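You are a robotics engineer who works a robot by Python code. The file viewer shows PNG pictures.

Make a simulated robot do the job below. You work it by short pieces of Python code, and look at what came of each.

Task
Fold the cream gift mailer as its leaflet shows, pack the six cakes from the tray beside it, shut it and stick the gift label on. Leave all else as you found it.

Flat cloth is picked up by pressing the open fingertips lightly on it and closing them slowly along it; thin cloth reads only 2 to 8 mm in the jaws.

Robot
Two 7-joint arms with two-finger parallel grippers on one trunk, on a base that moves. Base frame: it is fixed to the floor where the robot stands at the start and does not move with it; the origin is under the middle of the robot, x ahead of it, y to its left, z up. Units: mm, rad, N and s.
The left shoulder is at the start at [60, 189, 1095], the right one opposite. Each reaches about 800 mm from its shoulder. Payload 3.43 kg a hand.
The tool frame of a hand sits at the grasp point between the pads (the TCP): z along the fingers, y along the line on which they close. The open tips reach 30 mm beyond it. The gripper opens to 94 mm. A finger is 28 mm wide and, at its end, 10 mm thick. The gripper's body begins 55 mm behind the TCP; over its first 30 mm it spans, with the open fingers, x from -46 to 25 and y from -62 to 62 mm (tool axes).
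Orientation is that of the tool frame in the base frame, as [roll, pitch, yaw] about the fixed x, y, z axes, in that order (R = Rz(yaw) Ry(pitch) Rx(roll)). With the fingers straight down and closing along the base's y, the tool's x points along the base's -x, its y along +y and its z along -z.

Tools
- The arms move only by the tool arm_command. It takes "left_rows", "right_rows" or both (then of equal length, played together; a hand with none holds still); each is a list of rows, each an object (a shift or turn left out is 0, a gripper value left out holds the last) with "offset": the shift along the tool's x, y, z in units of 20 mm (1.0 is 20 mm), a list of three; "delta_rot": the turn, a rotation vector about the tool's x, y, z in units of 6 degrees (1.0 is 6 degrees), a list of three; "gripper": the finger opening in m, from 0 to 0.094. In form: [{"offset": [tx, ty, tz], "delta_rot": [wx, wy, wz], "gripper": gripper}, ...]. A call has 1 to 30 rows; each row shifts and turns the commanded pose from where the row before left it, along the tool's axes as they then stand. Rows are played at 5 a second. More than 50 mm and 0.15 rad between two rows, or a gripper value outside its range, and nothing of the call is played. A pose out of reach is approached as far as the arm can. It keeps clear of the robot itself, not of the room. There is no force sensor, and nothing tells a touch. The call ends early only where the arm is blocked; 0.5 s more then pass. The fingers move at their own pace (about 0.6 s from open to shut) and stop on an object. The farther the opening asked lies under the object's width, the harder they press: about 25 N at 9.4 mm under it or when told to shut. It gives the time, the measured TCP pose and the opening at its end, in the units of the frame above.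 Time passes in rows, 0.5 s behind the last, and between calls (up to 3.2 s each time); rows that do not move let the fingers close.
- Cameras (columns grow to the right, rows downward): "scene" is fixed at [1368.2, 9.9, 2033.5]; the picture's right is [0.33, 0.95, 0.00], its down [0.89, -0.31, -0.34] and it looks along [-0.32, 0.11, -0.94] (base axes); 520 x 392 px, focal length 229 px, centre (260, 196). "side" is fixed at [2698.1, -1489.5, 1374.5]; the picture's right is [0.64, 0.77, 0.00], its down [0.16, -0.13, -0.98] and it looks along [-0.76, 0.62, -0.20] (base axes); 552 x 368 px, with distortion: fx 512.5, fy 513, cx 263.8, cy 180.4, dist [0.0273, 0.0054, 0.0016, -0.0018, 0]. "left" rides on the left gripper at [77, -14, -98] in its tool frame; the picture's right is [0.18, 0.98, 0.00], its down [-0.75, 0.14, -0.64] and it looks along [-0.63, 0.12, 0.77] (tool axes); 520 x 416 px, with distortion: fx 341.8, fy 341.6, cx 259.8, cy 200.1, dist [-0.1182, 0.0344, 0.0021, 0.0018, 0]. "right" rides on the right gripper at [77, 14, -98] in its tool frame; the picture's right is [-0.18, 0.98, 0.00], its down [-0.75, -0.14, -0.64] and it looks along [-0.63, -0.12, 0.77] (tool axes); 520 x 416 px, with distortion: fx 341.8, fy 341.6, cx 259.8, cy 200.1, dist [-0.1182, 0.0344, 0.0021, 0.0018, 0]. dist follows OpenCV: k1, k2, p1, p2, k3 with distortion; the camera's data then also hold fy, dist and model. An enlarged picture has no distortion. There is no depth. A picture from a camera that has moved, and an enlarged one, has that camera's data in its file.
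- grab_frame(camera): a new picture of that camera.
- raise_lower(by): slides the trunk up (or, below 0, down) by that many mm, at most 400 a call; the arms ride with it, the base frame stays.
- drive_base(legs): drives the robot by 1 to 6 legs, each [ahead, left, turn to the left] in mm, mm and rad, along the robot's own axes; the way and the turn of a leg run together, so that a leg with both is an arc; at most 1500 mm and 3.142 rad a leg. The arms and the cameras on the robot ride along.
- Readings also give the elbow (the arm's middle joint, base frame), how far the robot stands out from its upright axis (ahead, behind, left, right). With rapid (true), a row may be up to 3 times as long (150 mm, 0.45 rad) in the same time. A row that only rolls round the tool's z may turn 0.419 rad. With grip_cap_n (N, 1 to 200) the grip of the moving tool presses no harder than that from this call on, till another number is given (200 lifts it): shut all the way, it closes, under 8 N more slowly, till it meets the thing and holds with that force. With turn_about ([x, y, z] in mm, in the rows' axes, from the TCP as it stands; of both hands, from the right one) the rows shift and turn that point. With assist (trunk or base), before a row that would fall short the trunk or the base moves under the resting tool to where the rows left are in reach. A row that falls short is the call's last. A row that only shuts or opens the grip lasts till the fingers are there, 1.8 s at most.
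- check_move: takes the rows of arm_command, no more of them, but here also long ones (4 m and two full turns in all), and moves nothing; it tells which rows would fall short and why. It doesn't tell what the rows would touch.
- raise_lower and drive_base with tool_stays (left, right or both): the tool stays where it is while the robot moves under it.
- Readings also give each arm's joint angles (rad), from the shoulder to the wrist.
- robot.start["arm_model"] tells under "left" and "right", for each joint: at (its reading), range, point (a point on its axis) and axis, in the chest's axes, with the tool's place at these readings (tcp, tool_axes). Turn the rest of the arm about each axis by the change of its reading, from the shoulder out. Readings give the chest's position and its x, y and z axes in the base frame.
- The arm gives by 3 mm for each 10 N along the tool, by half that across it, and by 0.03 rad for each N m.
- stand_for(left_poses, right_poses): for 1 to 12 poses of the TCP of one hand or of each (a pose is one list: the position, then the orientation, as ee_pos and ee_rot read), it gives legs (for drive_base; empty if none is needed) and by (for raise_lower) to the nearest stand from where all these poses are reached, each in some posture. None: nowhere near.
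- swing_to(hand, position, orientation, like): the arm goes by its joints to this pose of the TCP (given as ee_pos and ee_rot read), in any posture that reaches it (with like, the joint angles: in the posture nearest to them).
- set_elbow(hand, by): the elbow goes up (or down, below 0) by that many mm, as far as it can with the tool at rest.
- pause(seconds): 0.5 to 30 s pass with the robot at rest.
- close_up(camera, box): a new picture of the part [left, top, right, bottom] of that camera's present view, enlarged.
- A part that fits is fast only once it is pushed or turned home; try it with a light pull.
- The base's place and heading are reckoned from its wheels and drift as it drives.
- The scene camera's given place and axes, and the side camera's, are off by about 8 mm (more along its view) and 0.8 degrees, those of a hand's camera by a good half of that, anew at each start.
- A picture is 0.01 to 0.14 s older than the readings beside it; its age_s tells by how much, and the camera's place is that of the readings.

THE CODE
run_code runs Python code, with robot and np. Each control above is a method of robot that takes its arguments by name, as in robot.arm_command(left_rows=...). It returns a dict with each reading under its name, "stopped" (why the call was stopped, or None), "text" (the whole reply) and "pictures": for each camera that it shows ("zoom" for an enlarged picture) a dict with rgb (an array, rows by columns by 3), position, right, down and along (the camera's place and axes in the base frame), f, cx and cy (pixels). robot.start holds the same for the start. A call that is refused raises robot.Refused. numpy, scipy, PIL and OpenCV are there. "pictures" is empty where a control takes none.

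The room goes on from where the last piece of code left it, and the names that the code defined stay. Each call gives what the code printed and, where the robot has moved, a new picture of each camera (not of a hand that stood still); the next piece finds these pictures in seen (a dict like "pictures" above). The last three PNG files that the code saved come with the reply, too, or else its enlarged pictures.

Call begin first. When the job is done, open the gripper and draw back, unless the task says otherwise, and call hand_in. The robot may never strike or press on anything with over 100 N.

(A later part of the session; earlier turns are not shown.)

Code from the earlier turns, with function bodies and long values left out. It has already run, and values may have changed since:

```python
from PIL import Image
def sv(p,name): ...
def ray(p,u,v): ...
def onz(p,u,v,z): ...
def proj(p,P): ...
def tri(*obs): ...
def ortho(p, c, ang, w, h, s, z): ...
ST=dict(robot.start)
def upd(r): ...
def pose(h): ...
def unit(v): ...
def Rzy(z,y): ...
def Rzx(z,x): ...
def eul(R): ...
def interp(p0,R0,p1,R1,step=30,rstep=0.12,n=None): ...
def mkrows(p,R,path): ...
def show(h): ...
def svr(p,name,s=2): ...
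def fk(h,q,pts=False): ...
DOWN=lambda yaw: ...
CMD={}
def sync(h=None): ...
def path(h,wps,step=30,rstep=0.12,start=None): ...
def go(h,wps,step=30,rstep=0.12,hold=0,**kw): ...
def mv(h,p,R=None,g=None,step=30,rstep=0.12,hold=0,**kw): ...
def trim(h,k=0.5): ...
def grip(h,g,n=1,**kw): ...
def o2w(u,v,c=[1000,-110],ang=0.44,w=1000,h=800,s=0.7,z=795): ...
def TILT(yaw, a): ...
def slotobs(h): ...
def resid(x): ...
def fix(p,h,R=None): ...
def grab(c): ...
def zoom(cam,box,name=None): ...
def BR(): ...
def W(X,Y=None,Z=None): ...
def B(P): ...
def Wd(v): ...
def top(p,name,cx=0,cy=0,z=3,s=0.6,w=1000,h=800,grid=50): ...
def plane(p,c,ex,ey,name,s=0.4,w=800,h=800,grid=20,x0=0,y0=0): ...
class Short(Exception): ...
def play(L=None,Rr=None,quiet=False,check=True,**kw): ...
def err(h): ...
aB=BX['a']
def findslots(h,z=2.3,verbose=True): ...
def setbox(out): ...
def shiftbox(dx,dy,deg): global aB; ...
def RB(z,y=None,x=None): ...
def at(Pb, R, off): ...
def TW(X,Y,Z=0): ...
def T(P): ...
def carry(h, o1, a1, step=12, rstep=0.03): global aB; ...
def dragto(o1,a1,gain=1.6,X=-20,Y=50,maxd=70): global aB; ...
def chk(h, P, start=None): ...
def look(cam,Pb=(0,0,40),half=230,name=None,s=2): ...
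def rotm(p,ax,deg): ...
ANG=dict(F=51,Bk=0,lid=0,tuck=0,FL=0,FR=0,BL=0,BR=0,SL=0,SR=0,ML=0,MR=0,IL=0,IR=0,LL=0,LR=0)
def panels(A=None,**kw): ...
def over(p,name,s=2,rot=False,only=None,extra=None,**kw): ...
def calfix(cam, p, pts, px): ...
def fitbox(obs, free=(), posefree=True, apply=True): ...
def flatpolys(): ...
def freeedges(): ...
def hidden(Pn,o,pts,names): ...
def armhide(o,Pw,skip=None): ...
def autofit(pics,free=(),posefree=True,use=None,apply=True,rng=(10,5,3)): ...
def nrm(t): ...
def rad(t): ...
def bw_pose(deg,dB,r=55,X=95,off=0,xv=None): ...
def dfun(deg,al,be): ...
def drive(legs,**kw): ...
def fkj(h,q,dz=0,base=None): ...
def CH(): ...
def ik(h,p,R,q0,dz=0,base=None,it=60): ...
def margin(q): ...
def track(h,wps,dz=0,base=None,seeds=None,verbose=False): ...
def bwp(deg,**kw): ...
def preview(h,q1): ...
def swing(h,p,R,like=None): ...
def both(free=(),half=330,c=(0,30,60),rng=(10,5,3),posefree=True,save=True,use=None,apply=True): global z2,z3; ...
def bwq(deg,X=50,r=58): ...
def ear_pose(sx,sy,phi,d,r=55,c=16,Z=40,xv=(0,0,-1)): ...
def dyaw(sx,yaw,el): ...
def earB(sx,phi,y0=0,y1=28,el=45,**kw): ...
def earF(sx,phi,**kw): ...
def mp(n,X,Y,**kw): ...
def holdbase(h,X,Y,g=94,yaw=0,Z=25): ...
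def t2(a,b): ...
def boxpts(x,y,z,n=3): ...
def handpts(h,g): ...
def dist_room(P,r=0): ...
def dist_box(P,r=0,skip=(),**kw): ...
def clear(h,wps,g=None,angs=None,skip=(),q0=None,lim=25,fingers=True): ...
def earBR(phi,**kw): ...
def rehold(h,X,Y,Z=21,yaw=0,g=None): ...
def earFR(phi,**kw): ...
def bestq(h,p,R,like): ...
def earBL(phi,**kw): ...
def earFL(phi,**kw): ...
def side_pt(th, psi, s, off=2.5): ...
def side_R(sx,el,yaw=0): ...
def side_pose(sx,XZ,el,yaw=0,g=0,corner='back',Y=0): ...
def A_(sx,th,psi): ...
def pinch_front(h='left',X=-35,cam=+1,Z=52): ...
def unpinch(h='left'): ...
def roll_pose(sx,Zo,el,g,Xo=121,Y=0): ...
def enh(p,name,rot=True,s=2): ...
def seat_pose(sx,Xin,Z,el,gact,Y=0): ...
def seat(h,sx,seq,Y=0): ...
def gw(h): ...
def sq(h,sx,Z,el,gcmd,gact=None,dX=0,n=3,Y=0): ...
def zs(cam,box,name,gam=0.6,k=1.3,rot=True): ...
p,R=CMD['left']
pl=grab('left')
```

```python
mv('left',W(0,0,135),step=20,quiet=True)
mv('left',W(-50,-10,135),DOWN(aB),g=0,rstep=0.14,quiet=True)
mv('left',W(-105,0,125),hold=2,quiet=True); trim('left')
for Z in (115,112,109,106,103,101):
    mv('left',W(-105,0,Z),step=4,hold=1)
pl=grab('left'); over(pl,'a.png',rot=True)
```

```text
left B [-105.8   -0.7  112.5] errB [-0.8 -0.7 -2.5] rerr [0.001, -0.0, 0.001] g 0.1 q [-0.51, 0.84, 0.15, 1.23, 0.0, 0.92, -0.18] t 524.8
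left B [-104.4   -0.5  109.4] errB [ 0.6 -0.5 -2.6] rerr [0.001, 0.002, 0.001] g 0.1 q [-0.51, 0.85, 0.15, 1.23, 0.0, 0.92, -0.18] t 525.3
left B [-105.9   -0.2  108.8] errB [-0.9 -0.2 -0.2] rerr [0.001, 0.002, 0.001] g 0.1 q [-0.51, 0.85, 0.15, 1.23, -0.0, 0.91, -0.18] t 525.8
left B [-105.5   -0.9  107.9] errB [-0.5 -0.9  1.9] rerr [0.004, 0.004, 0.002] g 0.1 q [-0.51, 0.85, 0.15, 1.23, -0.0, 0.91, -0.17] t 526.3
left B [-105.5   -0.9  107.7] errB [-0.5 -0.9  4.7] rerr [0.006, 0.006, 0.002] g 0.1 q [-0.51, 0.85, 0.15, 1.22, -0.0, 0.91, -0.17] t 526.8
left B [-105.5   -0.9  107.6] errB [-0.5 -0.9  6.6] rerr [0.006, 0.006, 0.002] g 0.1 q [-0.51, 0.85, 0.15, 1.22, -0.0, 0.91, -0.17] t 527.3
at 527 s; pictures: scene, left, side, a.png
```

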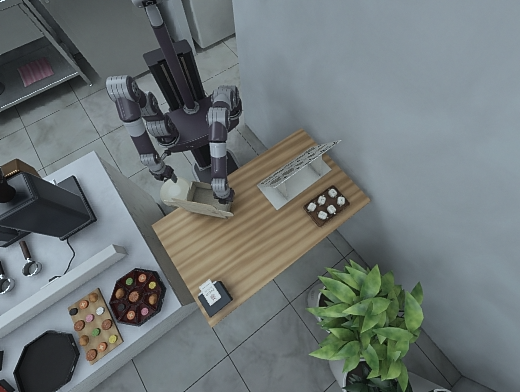

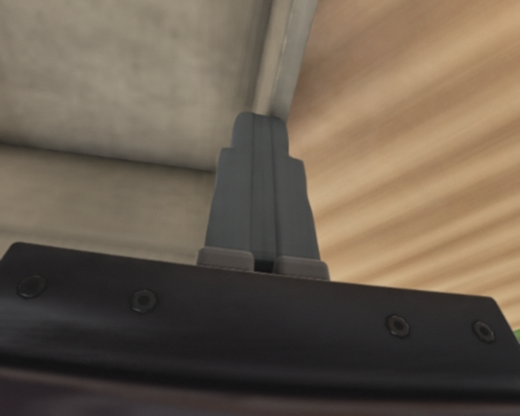

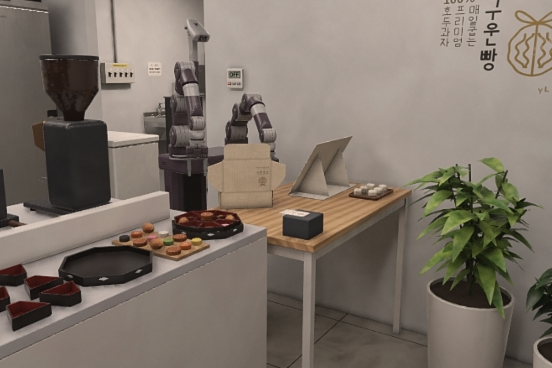

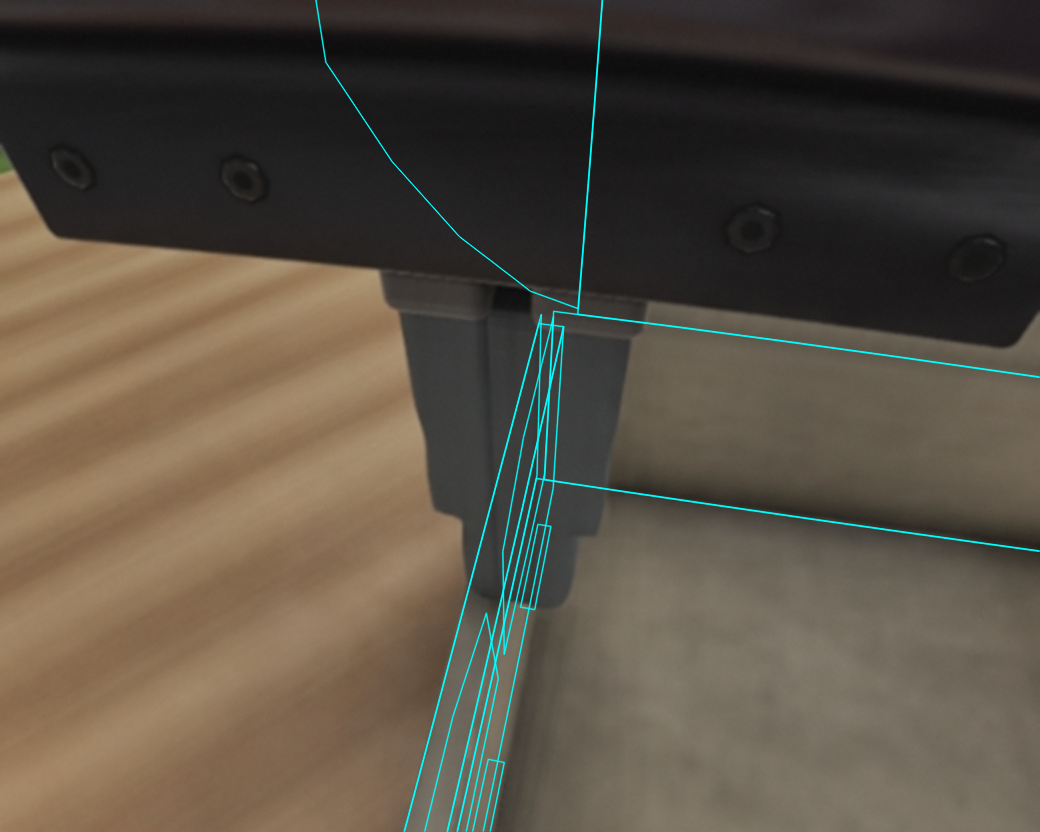

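```python
mv('left',W(-105,0,115),step=4,quiet=True)
mv('left',W(-105,0,130),quiet=True)
def lookleft():
    mv('left',W(-30,0,135),DOWN(aB+np.pi/2),g=94,rstep=0.14,quiet=True)
    mv('left',W(-10,0,60),step=20,hold=2)
    pl=grab('left')
    for i,Y in enumerate((-40,40)):
        c=proj(pl,W(-108,Y,2))[0]
        z=zs('left',[max(0,c[0]-50),max(0,c[1]-40),min(520,c[0]+50),c[1]+40],'bc'[i]+'.png',gam=0.7,k=1.2)
lookleft()
```

```text
left B [-8.9  0.9 58.5] errB [ 1.1  0.9 -1.5] rerr [0.0, -0.005, 0.003] g 93.9 q [-0.7, 0.9, 0.22, 1.23, 0.01, 0.8, 1.58] t 533.3
at 533 s; pictures: scene, left, side, b.png, c.png
```

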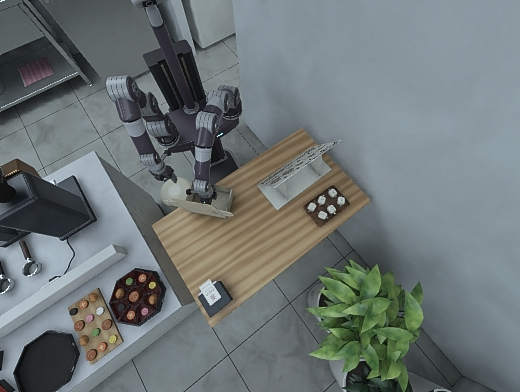

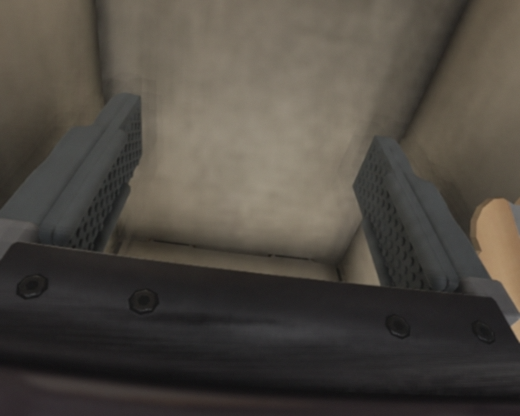

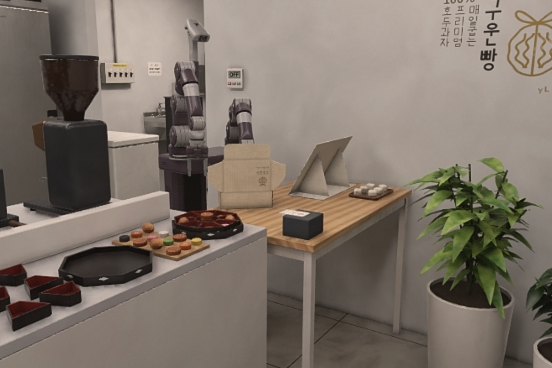

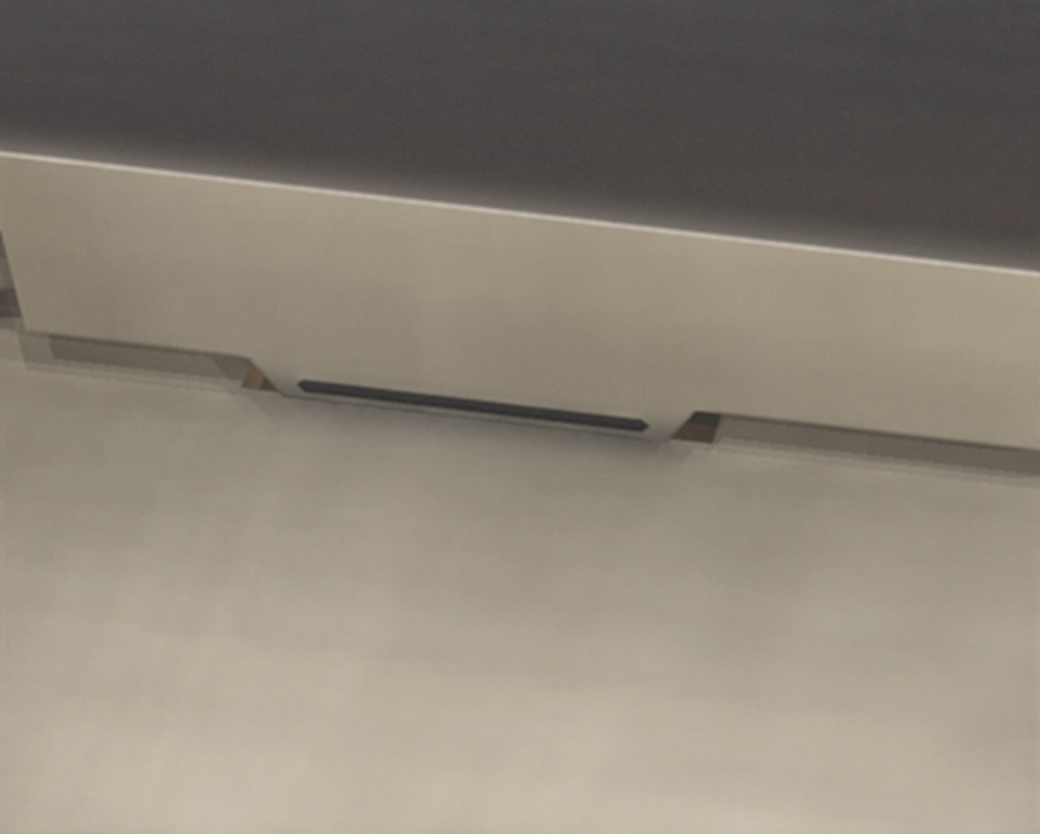

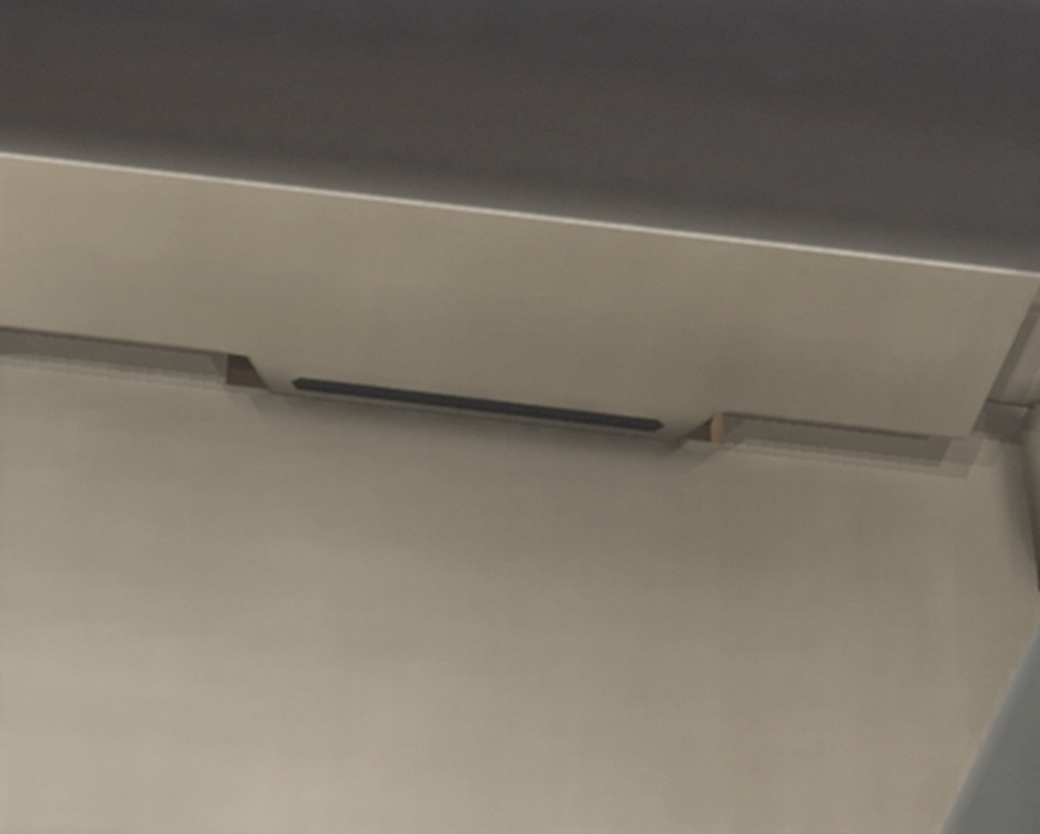

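```python
mv('left',W(-10,0,135),step=20,quiet=True)
mv('right',W(260,-60,170),step=30,quiet=True)
mv('left',W(40,0,135),DOWN(aB),g=0,rstep=0.14,quiet=True)
mv('left',W(105,20,125),hold=2,quiet=True); trim('left')
for Z in (113,110,108,106,104,102):
    mv('left',W(105,20,Z),step=4,hold=1)
    if B(pose('left')[0])[2]-Z>2.5: break
mv('left',W(105,20,135),step=10,quiet=True)
```

```text
Traceback (most recent call last):
  File "code110", line 5, in <module>
    mv('left',W(105,20,125),hold=2,quiet=True); trim('left')
    ~~^^^^^^^^^^^^^^^^^^^^^^^^^^^^^^^^^^^^^^^^
  File "code14", line 36, in mv
    def mv(h,p,R=None,g=None,step=30,rstep=0.12,hold=0,**kw): return go(h,[(p,R,g)],step,rstep,hold,**kw)
                                                                     ~~^^^^^^^^^^^^^^^^^^^^^^^^^^^^^^^^^^
  File "code14", line 35, in go
    return play(**{('L' if h=='left' else 'Rr'):P},**kw)
  File "code19", line 17, in play
    if not c['text'].startswith('every row is in reach'): raise Short(f'chunk {i}: '+c['text'])
                                                          ^^^^^^^^^^^^^^^^^^^^^^^^^^^^^^^^^^^^^
Short: chunk 0: left hand would fall short: row 2, 3 (row 2: joint 6 at its end (1 is at the shoulder); short by 19.0 mm and 0.0 rad; the last pose is in reach with the trunk moved by 50.0 mm; with assist the robot looks for a place from which the rows are in reach)
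at 538 s; pictures: scene, right, left, side
```

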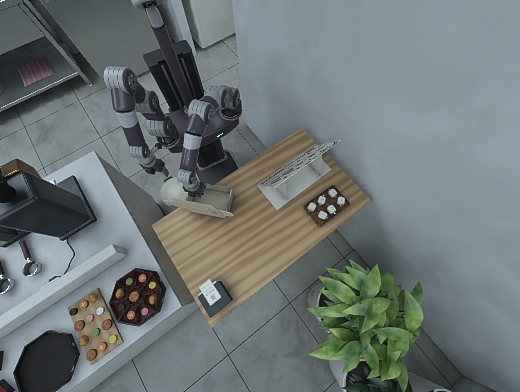

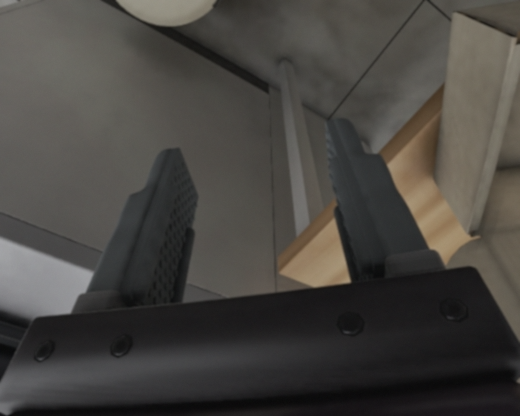

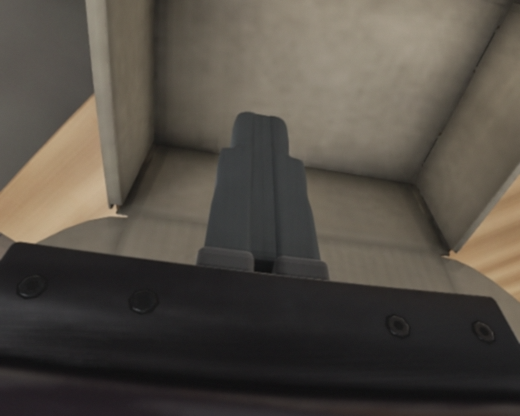

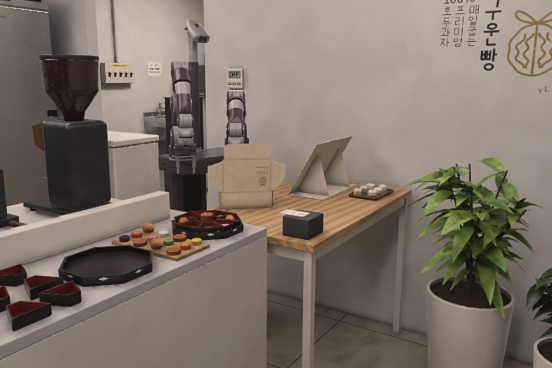

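```python
mv('left',W(-60,-10,135),quiet=True)
mv('right',W(105,20,135),DOWN(aB),g=0,hold=2,quiet=True); trim('right')
for Z in (115,112,110,108,106,104,102):
    mv('right',W(105,20,Z),step=5,hold=1)
    if B(pose('right')[0])[2]-Z>2.5: break
mv('right',W(105,20,135),step=10,quiet=True)
```

```text
right B [106.3  19.4 112.8] errB [ 1.3 -0.6 -2.2] rerr [-0.001, -0.001, 0.0] g 0.1 q [0.14, 0.4, 0.18, 2.11, -0.0, 0.45, 0.56] t 542.8
right B [104.6  19.6 111.4] errB [-0.4 -0.4 -0.6] rerr [-0.001, -0.001, 0.0] g 0.1 q [0.14, 0.4, 0.19, 2.11, -0.0, 0.44, 0.56] t 543.4
right B [106.9  18.9 110.2] errB [ 1.9 -1.1  0.2] rerr [-0.001, -0.001, 0.0] g 0.1 q [0.14, 0.41, 0.19, 2.1, -0.0, 0.44, 0.56] t 543.9
right B [106.3  19.4 106.8] errB [ 1.3 -0.6 -1.2] rerr [-0.001, -0.001, 0.0] g 0.1 q [0.14, 0.41, 0.2, 2.1, -0.0, 0.43, 0.56] t 544.5
right B [106.3  19.4 106.5] errB [ 1.3 -0.6  0.5] rerr [-0.0, -0.001, 0.0] g 0.1 q [0.14, 0.41, 0.2, 2.1, -0.01, 0.43, 0.56] t 545.0
right B [106.3  19.4 106.3] errB [ 1.3 -0.6  2.3] rerr [-0.0, -0.001, 0.0] g 0.1 q [0.14, 0.42, 0.2, 2.1, -0.01, 0.43, 0.56] t 545.5
right B [104.3  19.7 106.7] errB [-0.7 -0.3  4.7] rerr [0.001, -0.002, -0.001] g 0.1 q [0.14, 0.42, 0.2, 2.1, -0.01, 0.43, 0.56] t 546.0
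at 547 s; pictures: scene, right, left, side
```

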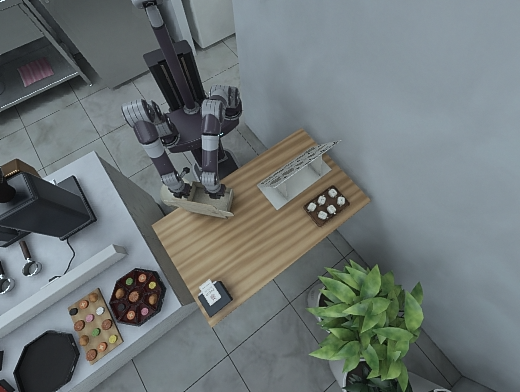

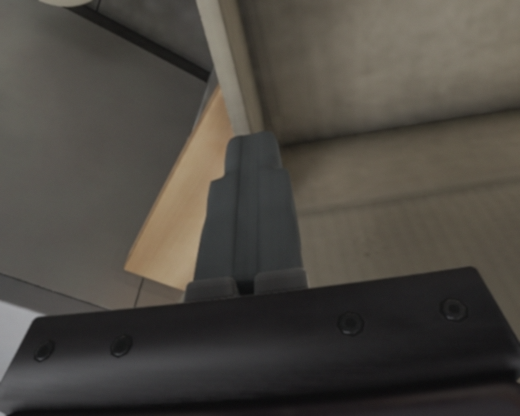

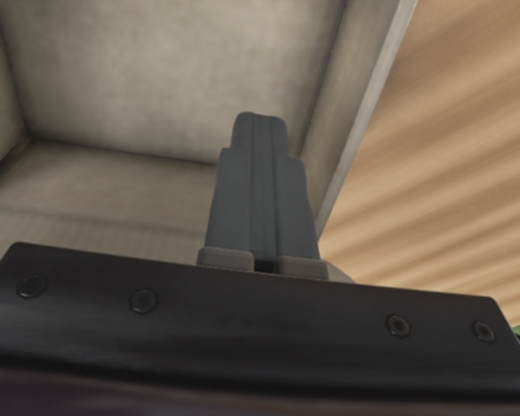

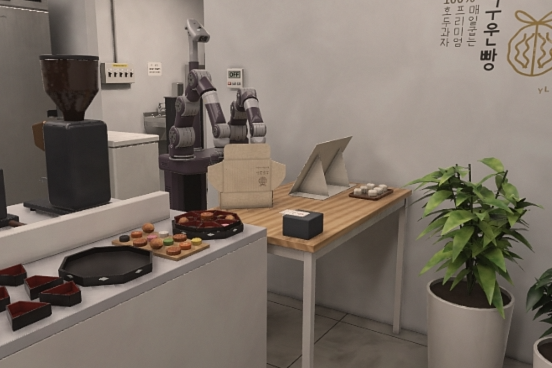

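```python
mv('left',W(-107,0,125),DOWN(aB),hold=1,quiet=True); trim('left')
mv('right',W(30,0,135),DOWN(aB+np.pi/2),g=94,rstep=0.14,quiet=True)
mv('right',W(15,0,75),step=20,hold=2)
def tabs(cam='right',name='a.png',sx=-1,rows=None):
    p=grab(cam); c=proj(p,W(sx*108,0,2))[0]
    z=zoom(cam,[max(0,c[0]-95),max(0,c[1]-76),min(520,c[0]+95),c[1]+76])
    out=[]
    for Y in (-40,40):
        c=proj(p,W(sx*108,Y,2))[0]
        z=zoom(cam,[max(0,c[0]-43),max(0,c[1]-35),min(520,c[0]+43),c[1]+35])
        im=np.asarray(z['rgb']).astype(float); im=(np.clip((im/255)**0.7*1.3,0,1)*255).astype(np.uint8)[::-1,::-1]
        out.append(im[140:280,:520])
    return np.concatenate(out,1)
rows=[tabs()]
for Z in (109,106,102):
    mv('left',W(-107,0,Z),step=4,hold=1); rows.append(tabs())
for Z in (106,109,115):
    mv('left',W(-107,0,Z),step=4,hold=1); rows.append(tabs())
Image.fromarray(np.concatenate(rows,0)).save('a.png')
```

```text
right B [15.5 -1.1 72.9] errB [ 0.5 -1.1 -2.1] rerr [-0.003, -0.003, -0.001] g 94.0 q [-0.1, 0.56, 0.22, 1.92, 0.0, 0.44, -0.78] t 552.4
left B [-108.2   -0.4  108.3] errB [-1.2 -0.4 -0.7] rerr [0.003, 0.001, -0.001] g 0.0 q [-0.5, 0.83, 0.17, 1.21, 0.0, 0.92, -0.19] t 553.4
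left B [-108.2   -0.3  108.1] errB [-1.2 -0.3  2.1] rerr [0.003, 0.001, -0.001] g 0.0 q [-0.5, 0.84, 0.17, 1.2, 0.0, 0.92, -0.19] t 553.9
left B [-107.9    0.5  110.1] errB [-0.9  0.5  8.1] rerr [0.002, -0.001, -0.004] g 0.0 q [-0.5, 0.84, 0.17, 1.2, 0.0, 0.92, -0.19] t 554.6
left B [-107.8    0.5  110.3] errB [-0.8  0.5  4.3] rerr [-0.0, -0.003, -0.004] g 0.0 q [-0.5, 0.84, 0.17, 1.2, 0.0, 0.92, -0.19] t 555.1
left B [-107.8    0.5  110.5] errB [-0.8  0.5  1.5] rerr [0.002, -0.003, -0.004] g 0.0 q [-0.5, 0.83, 0.17, 1.21, 0.0, 0.92, -0.19] t 555.5
left B [-107.3   -1.5  113.3] errB [-0.3 -1.5 -1.7] rerr [0.002, -0.003, -0.004] g 0.0 q [-0.5, 0.83, 0.17, 1.22, 0.0, 0.92, -0.19] t 556.3
at 556 s; pictures: scene, right, left, side, a.png
```

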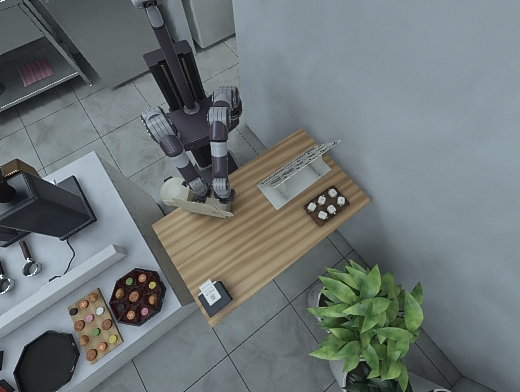

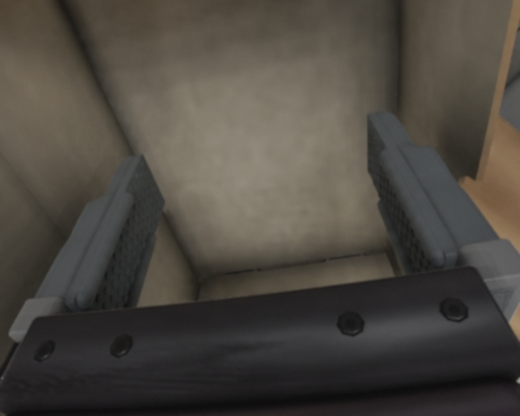

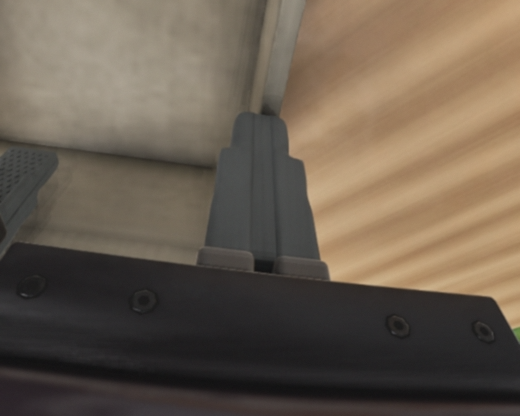

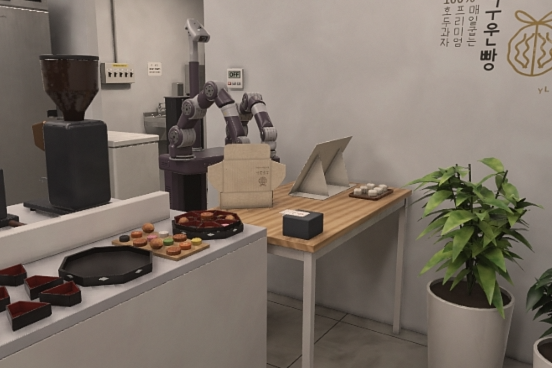

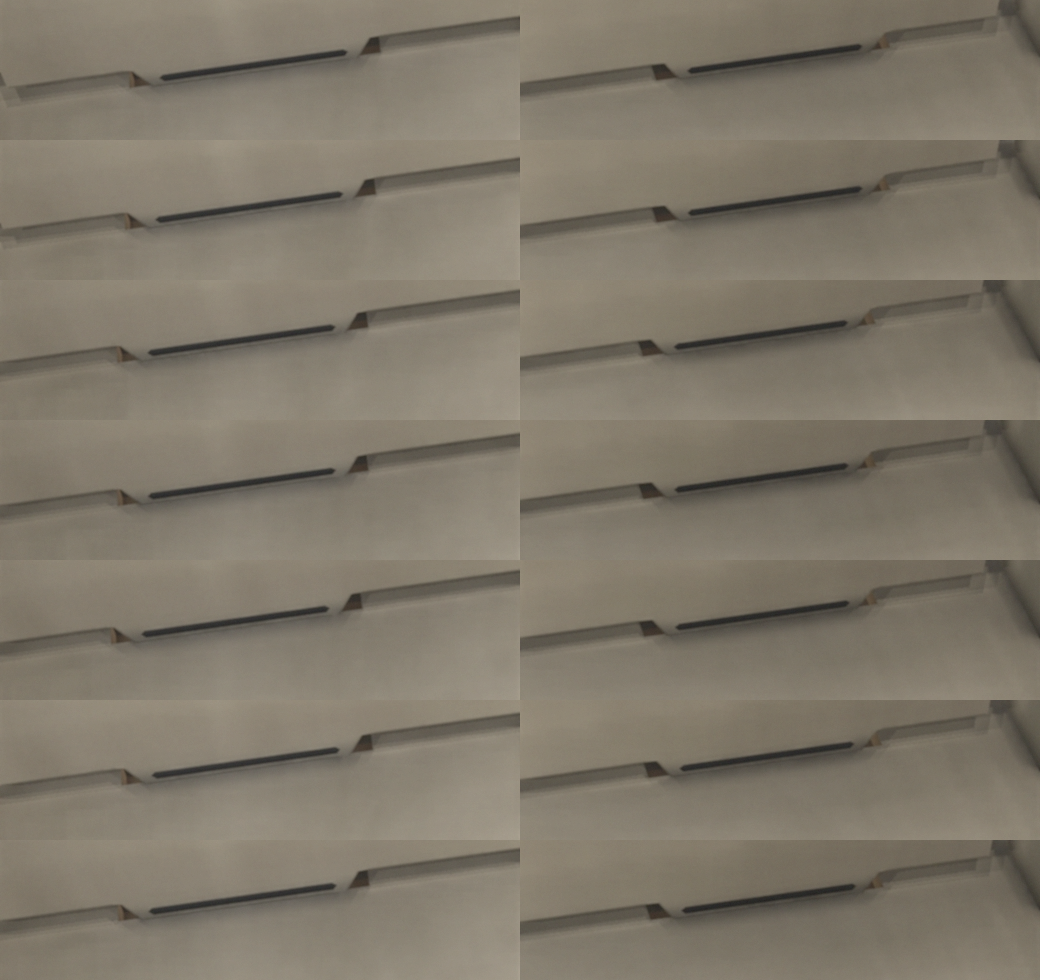

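```python
Rt=side_R(1,48)
def tipw(X,Y,Z,R,g=0): return (at([X,Y,Z],R,[0,0,30]),R,g)
wps=[(W(15,0,140),CMD['right'][1],0),(W(20,-10,150),DOWN(aB),0),tipw(-30,-5,110,Rt),tipw(-60,0,40,Rt),tipw(-85,0,15,Rt),tipw(-101,0,14,Rt)]
clear('right',wps,g=0)
print(robot.check_move(right_rows=mkrows(*CMD['right'],path('right',wps,45,0.15))[:30])['text'])
track('right',wps,seeds=[ST['right_joint angles']],verbose=True)
def hand_cloud(h,p,R,g):
    F,Bd,C=handpts(h,g); P=np.concatenate([F,Bd,C]); 
    wr=np.array([[r*np.cos(a),r*np.sin(a),-z] for z,r in((125,36),(165,40),(205,45)) for a in np.arange(0,6.28,0.4)])
    return p+np.concatenate([P,wr])@R.T
from scipy.spatial import cKDTree
def hh(pl,Rl,gl,pr,Rr_,gr): return cKDTree(hand_cloud('left',pl,Rl,gl)).query(hand_cloud('right',pr,Rr_,gr))[0].min()
print([round(hh(*CMD['left'],0,*w)) for w in wps])
```

```text
right clear: {('finger', 'table'): (8, 5), ('finger', 'base'): (5, 5), ('finger', 'FL'): (3, 5), ('finger', 'BL'): (3, 5), ('finger', 'SL'): (6, 5), ('finger', 'IL'): (-1, 5), ('cam', 'F'): (21, 5)}
every row is in reach
 err 0.0 margin 0.34 [-0.1, 0.44, 0.15, 1.94, -0.0, 0.61, -0.78] [-0.01, 0.4, 0.97, 1.46, 1.91, 0.57, -1.12]
[28, 31, 47, 38, 29, 13]
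at 556 s; pictures: scene, side
```

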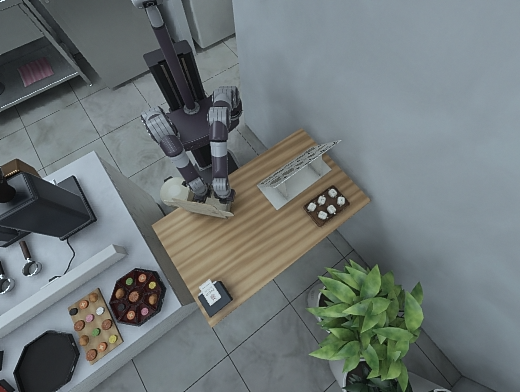

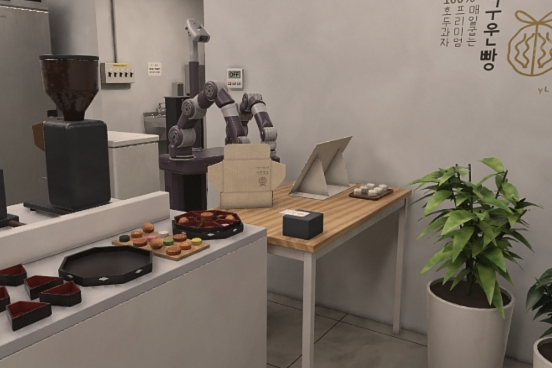

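```python
go('right',wps[:5],step=25,rstep=0.13,hold=2)
pr=grab('right'); over(pr,'a.png',rot=True)
c=proj(pr,W(-108,-40,2))[0]; print(c)
z=zs('right',[max(0,c[0]-60),max(0,c[1]-48),min(520,c[0]+60),max(96,c[1]+48)],'b.png',gam=0.7)
```

```text
right B [-66.   -0.3  36.9] errB [-1.  -0.3 -0.4] rerr [-0.006, -0.002, -0.002] g 0.0 q [0.02, 0.37, 0.98, 1.51, 1.92, 0.59, -1.16] t 562.6
[262.8  51.5]
at 563 s; pictures: scene, right, side, a.png, b.png
```

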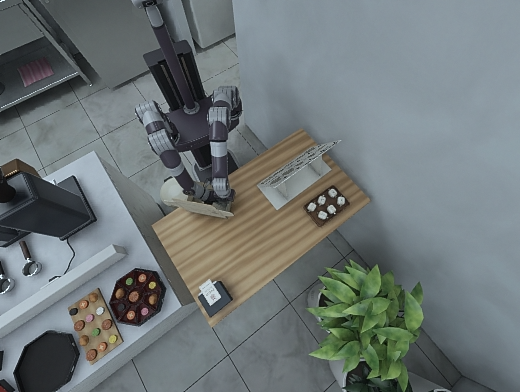

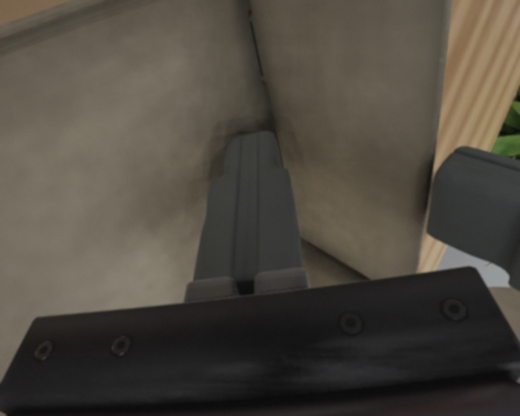

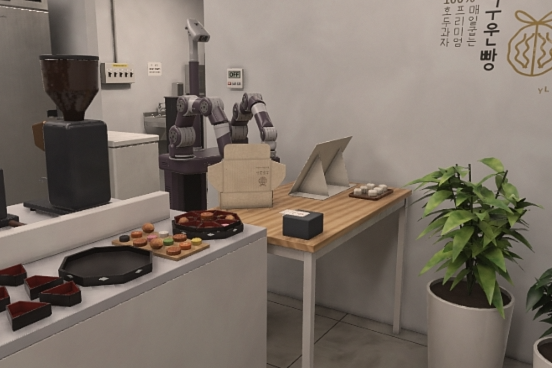

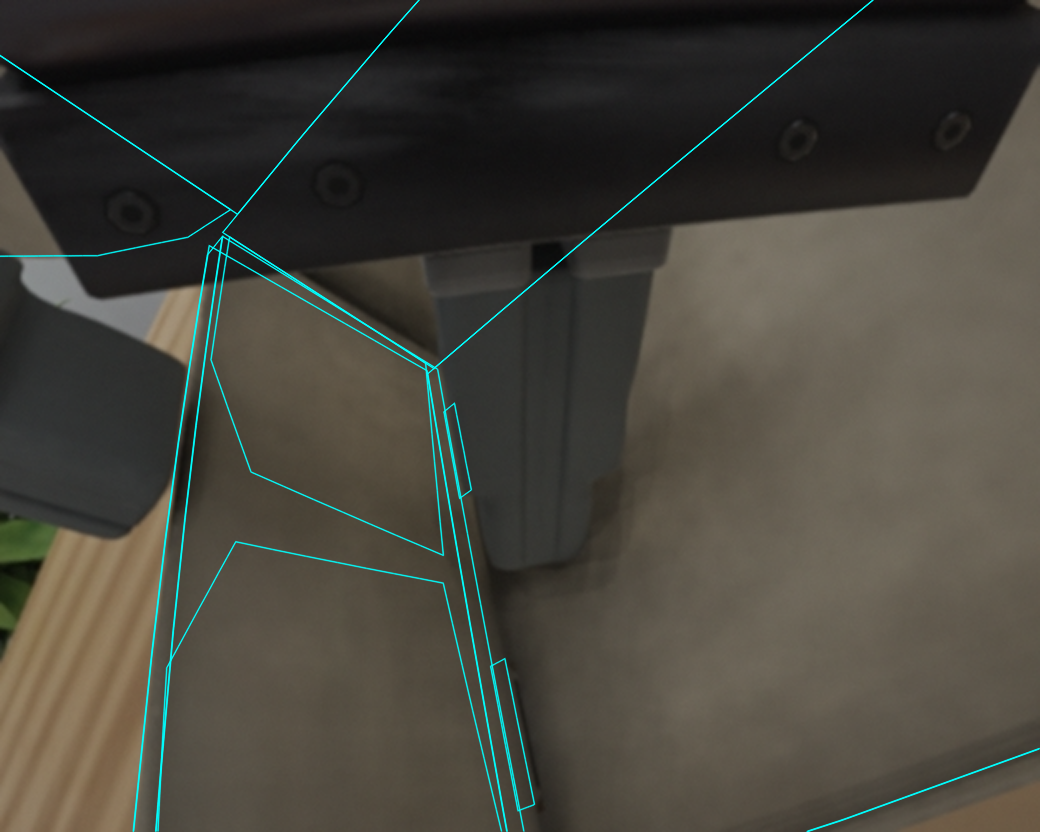

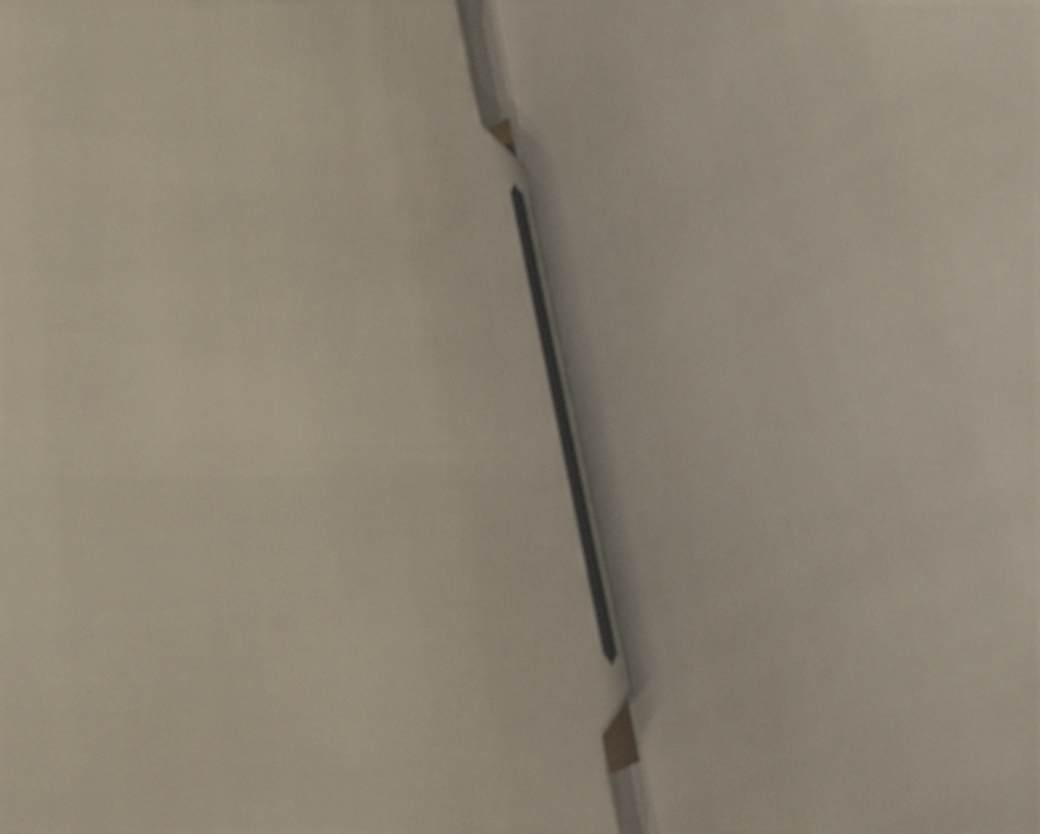

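```python
def tab1(cam='right',P=(-106,-40,2)):
    p=grab(cam); c=proj(p,W(P))[0]
    z=zoom(cam,[max(0,c[0]-55),max(0,c[1]-44),min(520,c[0]+55),max(88,c[1]+44)])
    im=np.asarray(z['rgb']).astype(float); im=(np.clip((im/255)**0.7*1.4,0,1)*255).astype(np.uint8)[::-1,::-1]
    return im[:410,190:350]
mv('left',W(-107,0,105),step=4,hold=1)
ims=[]
for X in (-94,-96,-97.5,-99,-100.5,-102):
    go('right',[tipw(X,0,15,Rt)],step=4,hold=1); ims.append(tab1())
    print('   left z',B(pose('left')[0])[2].round(1))
Image.fromarray(np.concatenate(ims,1)).save('a.png')
```

```text
left B [-108.3    1.7  108.6] errB [-1.3  1.7  3.6] rerr [-0.0, -0.003, -0.004] g 0.0 q [-0.5, 0.84, 0.17, 1.2, 0.0, 0.92, -0.19] t 563.6
right B [-74.5  -0.7  37.4] errB [-0.6 -0.7  0.1] rerr [-0.003, -0.003, -0.004] g 0.0 q [0.0, 0.39, 0.96, 1.49, 1.91, 0.58, -1.13] t 564.5
   left z 108.5
right B [-75.1  -1.   37.3] errB [ 0.8 -1.   0. ] rerr [-0.003, -0.003, -0.004] g 0.0 q [-0.0, 0.39, 0.96, 1.49, 1.91, 0.58, -1.13] t 565.4
   left z 108.5
right B [-77.9  -1.5  38.1] errB [-0.5 -1.5  0.8] rerr [-0.002, -0.004, -0.003] g 0.0 q [-0.01, 0.39, 0.96, 1.48, 1.91, 0.57, -1.12] t 565.9
   left z 108.5
right B [-79.6  -1.   37.7] errB [-0.7 -1.   0.4] rerr [-0.002, -0.004, -0.003] g 0.0 q [-0.01, 0.4, 0.95, 1.48, 1.91, 0.57, -1.12] t 566.4
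   left z 108.5
right B [-80.   -1.5  37.4] errB [ 0.5 -1.5  0.1] rerr [-0.004, -0.002, -0.004] g 0.0 q [-0.01, 0.4, 0.95, 1.48, 1.92, 0.57, -1.12] t 567.1
   left z 108.5
right B [-79.2  -0.6  36.6] errB [ 2.7 -0.6 -0.7] rerr [-0.007, -0.002, -0.003] g 0.0 q [-0.01, 0.4, 0.95, 1.48, 1.91, 0.57, -1.12] t 567.5
   left z 108.5
at 568 s; pictures: scene, right, left, side, a.png
```

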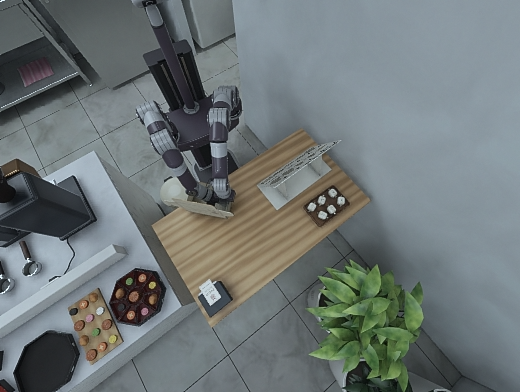

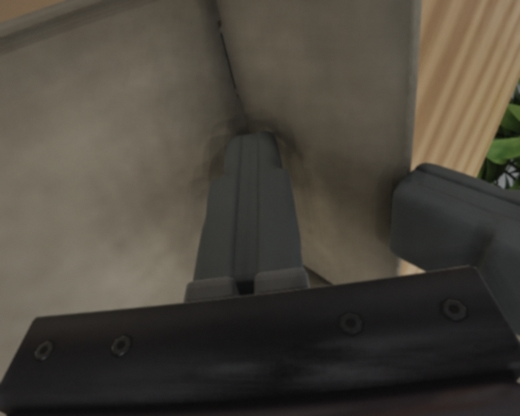

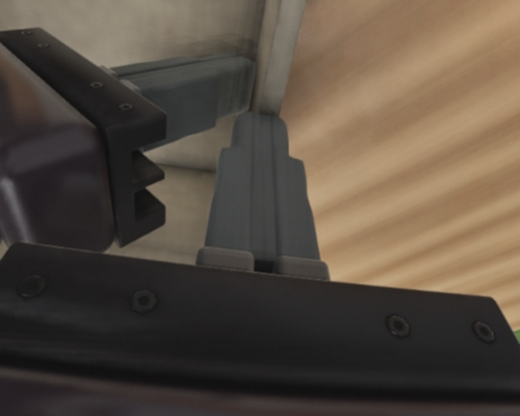

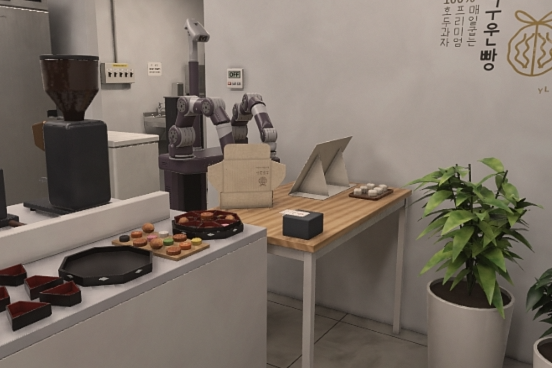

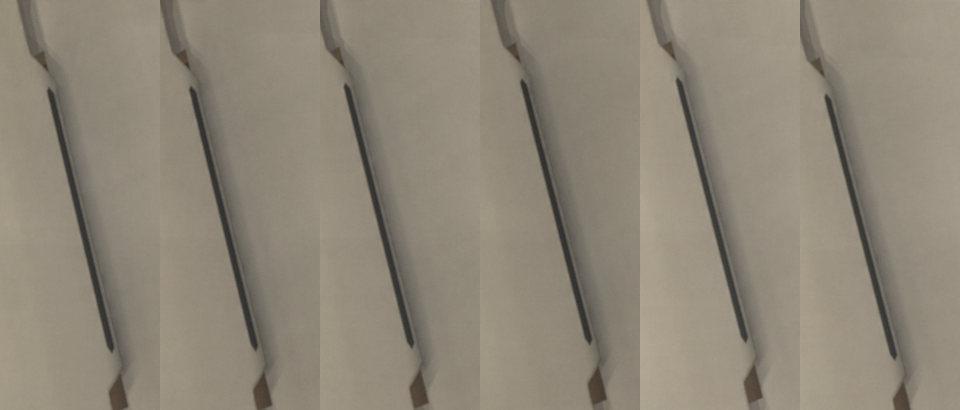

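```python
mv('left',W(-107,0,107.5),step=4,hold=1)
ims=[]
for X in (-103,-104.5,-106):
    go('right',[tipw(X,0,15.5,Rt)],step=4,hold=1); ims.append(tab1())
    print('   left z',B(pose('left')[0])[2].round(1))
Image.fromarray(np.concatenate(ims,1)).resize((960,820)).save('a.png')
```

```text
left B [-108.3    1.9  108.7] errB [-1.3  1.9  1.2] rerr [-0.001, 0.0, -0.002] g 0.0 q [-0.5, 0.84, 0.17, 1.2, 0.0, 0.92, -0.19] t 568.0
right B [-80.9  -0.1  37.2] errB [ 2.  -0.1 -0.6] rerr [-0.005, -0.007, -0.005] g 0.0 q [-0.02, 0.4, 0.95, 1.48, 1.91, 0.57, -1.11] t 568.5
   left z 109.1
right B [-81.3   0.   37.3] errB [ 3.1  0.  -0.5] rerr [-0.005, -0.007, -0.005] g 0.0 q [-0.02, 0.4, 0.95, 1.48, 1.91, 0.56, -1.11] t 569.0
   left z 109.2
right B [-83.2  -0.5  38.8] errB [ 2.7 -0.5  1. ] rerr [-0.005, -0.007, -0.005] g 0.0 q [-0.02, 0.4, 0.94, 1.48, 1.91, 0.56, -1.1] t 569.5
   left z 109.1
at 570 s; pictures: scene, side, a.png
```

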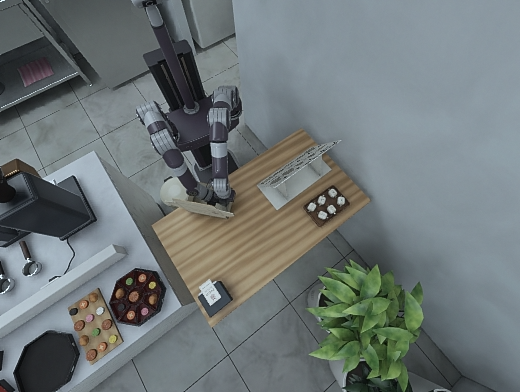

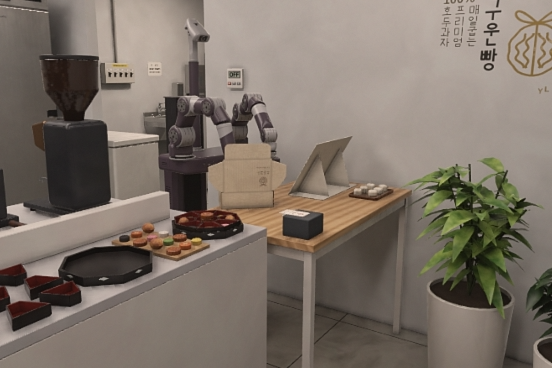

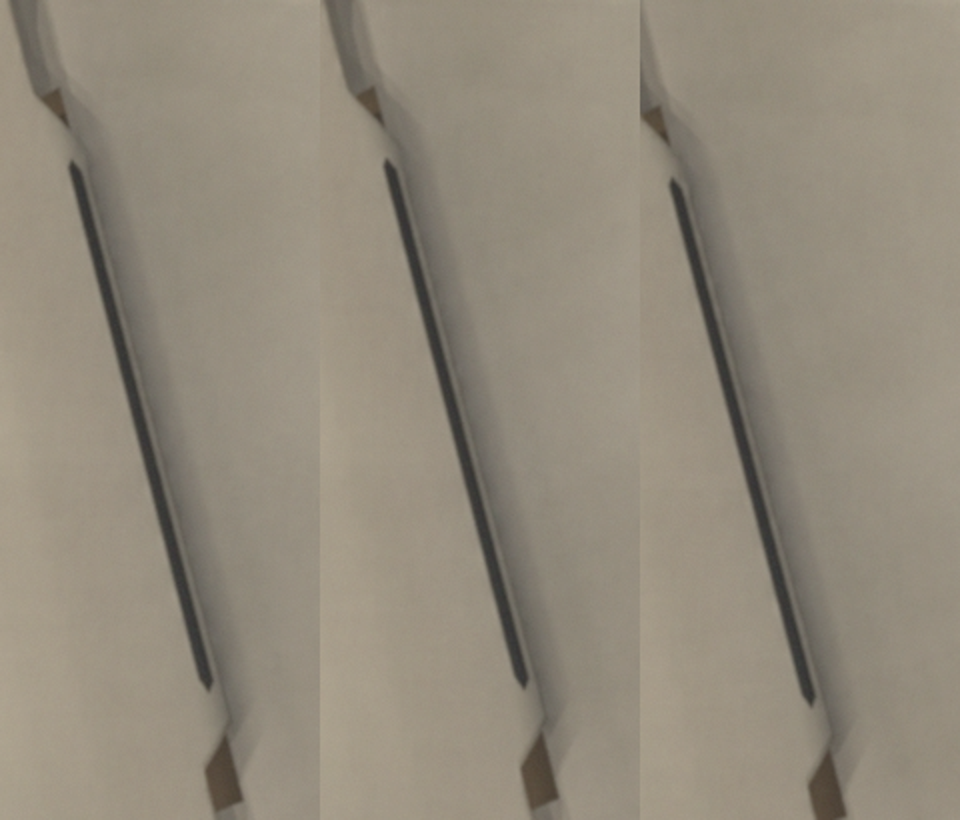

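```python
go('right',[tipw(-88,0,16,Rt)],step=6,quiet=True)
mv('left',W(-107,0,125),step=8,quiet=True)
Rl=side_R(-1,70)
wl=[(W(-150,0,125),DOWN(aB),0),tipw(-150,0,85,Rl),tipw(-142,0,22,Rl)]
clear('left',wl,g=0)
go('left',wl,step=20,hold=2)
pr=grab('right'); over(pr,'a.png',rot=True)
pl=grab('left'); over(pl,'b.png',rot=True)
```

```text
left clear: {('finger', 'SL'): (15, 2), ('finger', 'IL'): (19, 0), ('finger', 'FL'): (18, 2), ('finger', 'BL'): (18, 2), ('finger', 'table'): (20, 2)}
Traceback (most recent call last):
  File "code117", line 7, in <module>
    go('left',wl,step=20,hold=2)
    ~~^^^^^^^^^^^^^^^^^^^^^^^^^^
  File "code14", line 35, in go
    return play(**{('L' if h=='left' else 'Rr'):P},**kw)
  File "code19", line 17, in play
    if not c['text'].startswith('every row is in reach'): raise Short(f'chunk {i}: '+c['text'])
                                                          ^^^^^^^^^^^^^^^^^^^^^^^^^^^^^^^^^^^^^
Short: chunk 0: left hand would fall short: row 4, 5, 6 (row 4: joint 6 at its end (1 is at the shoulder); short by 4.0 mm and 0.105 rad; another posture of the arm reaches the last pose; with assist the robot looks for a place from which the rows are in reach)
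at 572 s; pictures: scene, right, left, side
```

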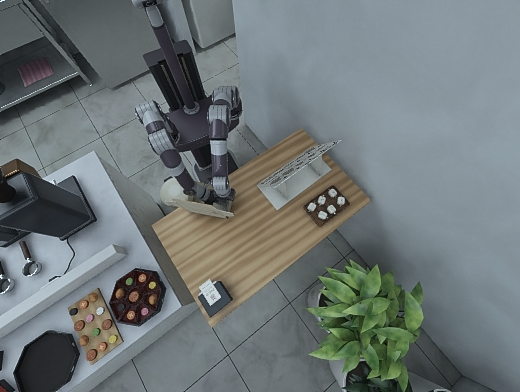

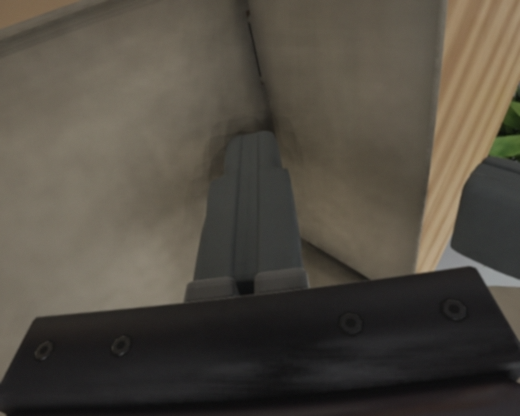

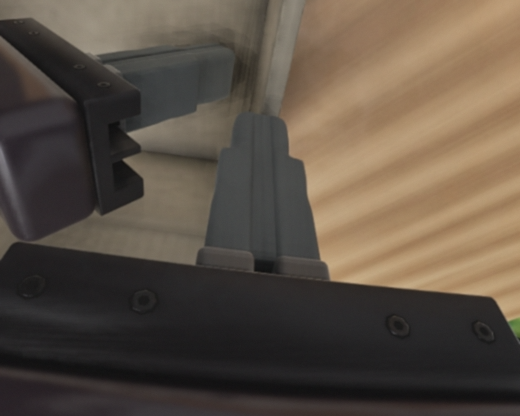

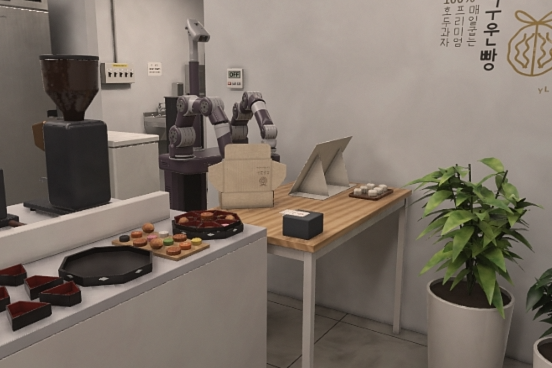

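```python
Rl=side_R(-1,68,yaw=40)
R0=side_R(-1,78,yaw=80)
wl=[tipw(-150,0,95,R0),tipw(-150,0,40,R0),tipw(-142,0,22,Rl)]
clear('left',wl,g=0)
print(hh(*tipw(-126,0,22,Rl),*tipw(-105,0,15,Rt)))
go('left',wl,step=20,hold=2)
pr=grab('right'); over(pr,'a.png',rot=True)
pl=grab('left'); over(pl,'b.png',rot=True)
```

```text
left clear: {('finger', 'FL'): (17, 2), ('finger', 'SL'): (14, 2), ('finger', 'IL'): (18, 0), ('finger', 'BL'): (19, 2), ('finger', 'table'): (17, 2), ('finger', 'base'): (24, 2)}
3.047225799367136
left B [-153.1   -7.8   48.2] errB [-2.5 -0.6 -1.6] rerr [0.002, -0.004, -0.001] g 0.0 q [-0.27, 0.86, 0.33, 1.24, 0.6, 0.69, -0.85] t 574.3
at 574 s; pictures: scene, left, side, a.png, b.png
```

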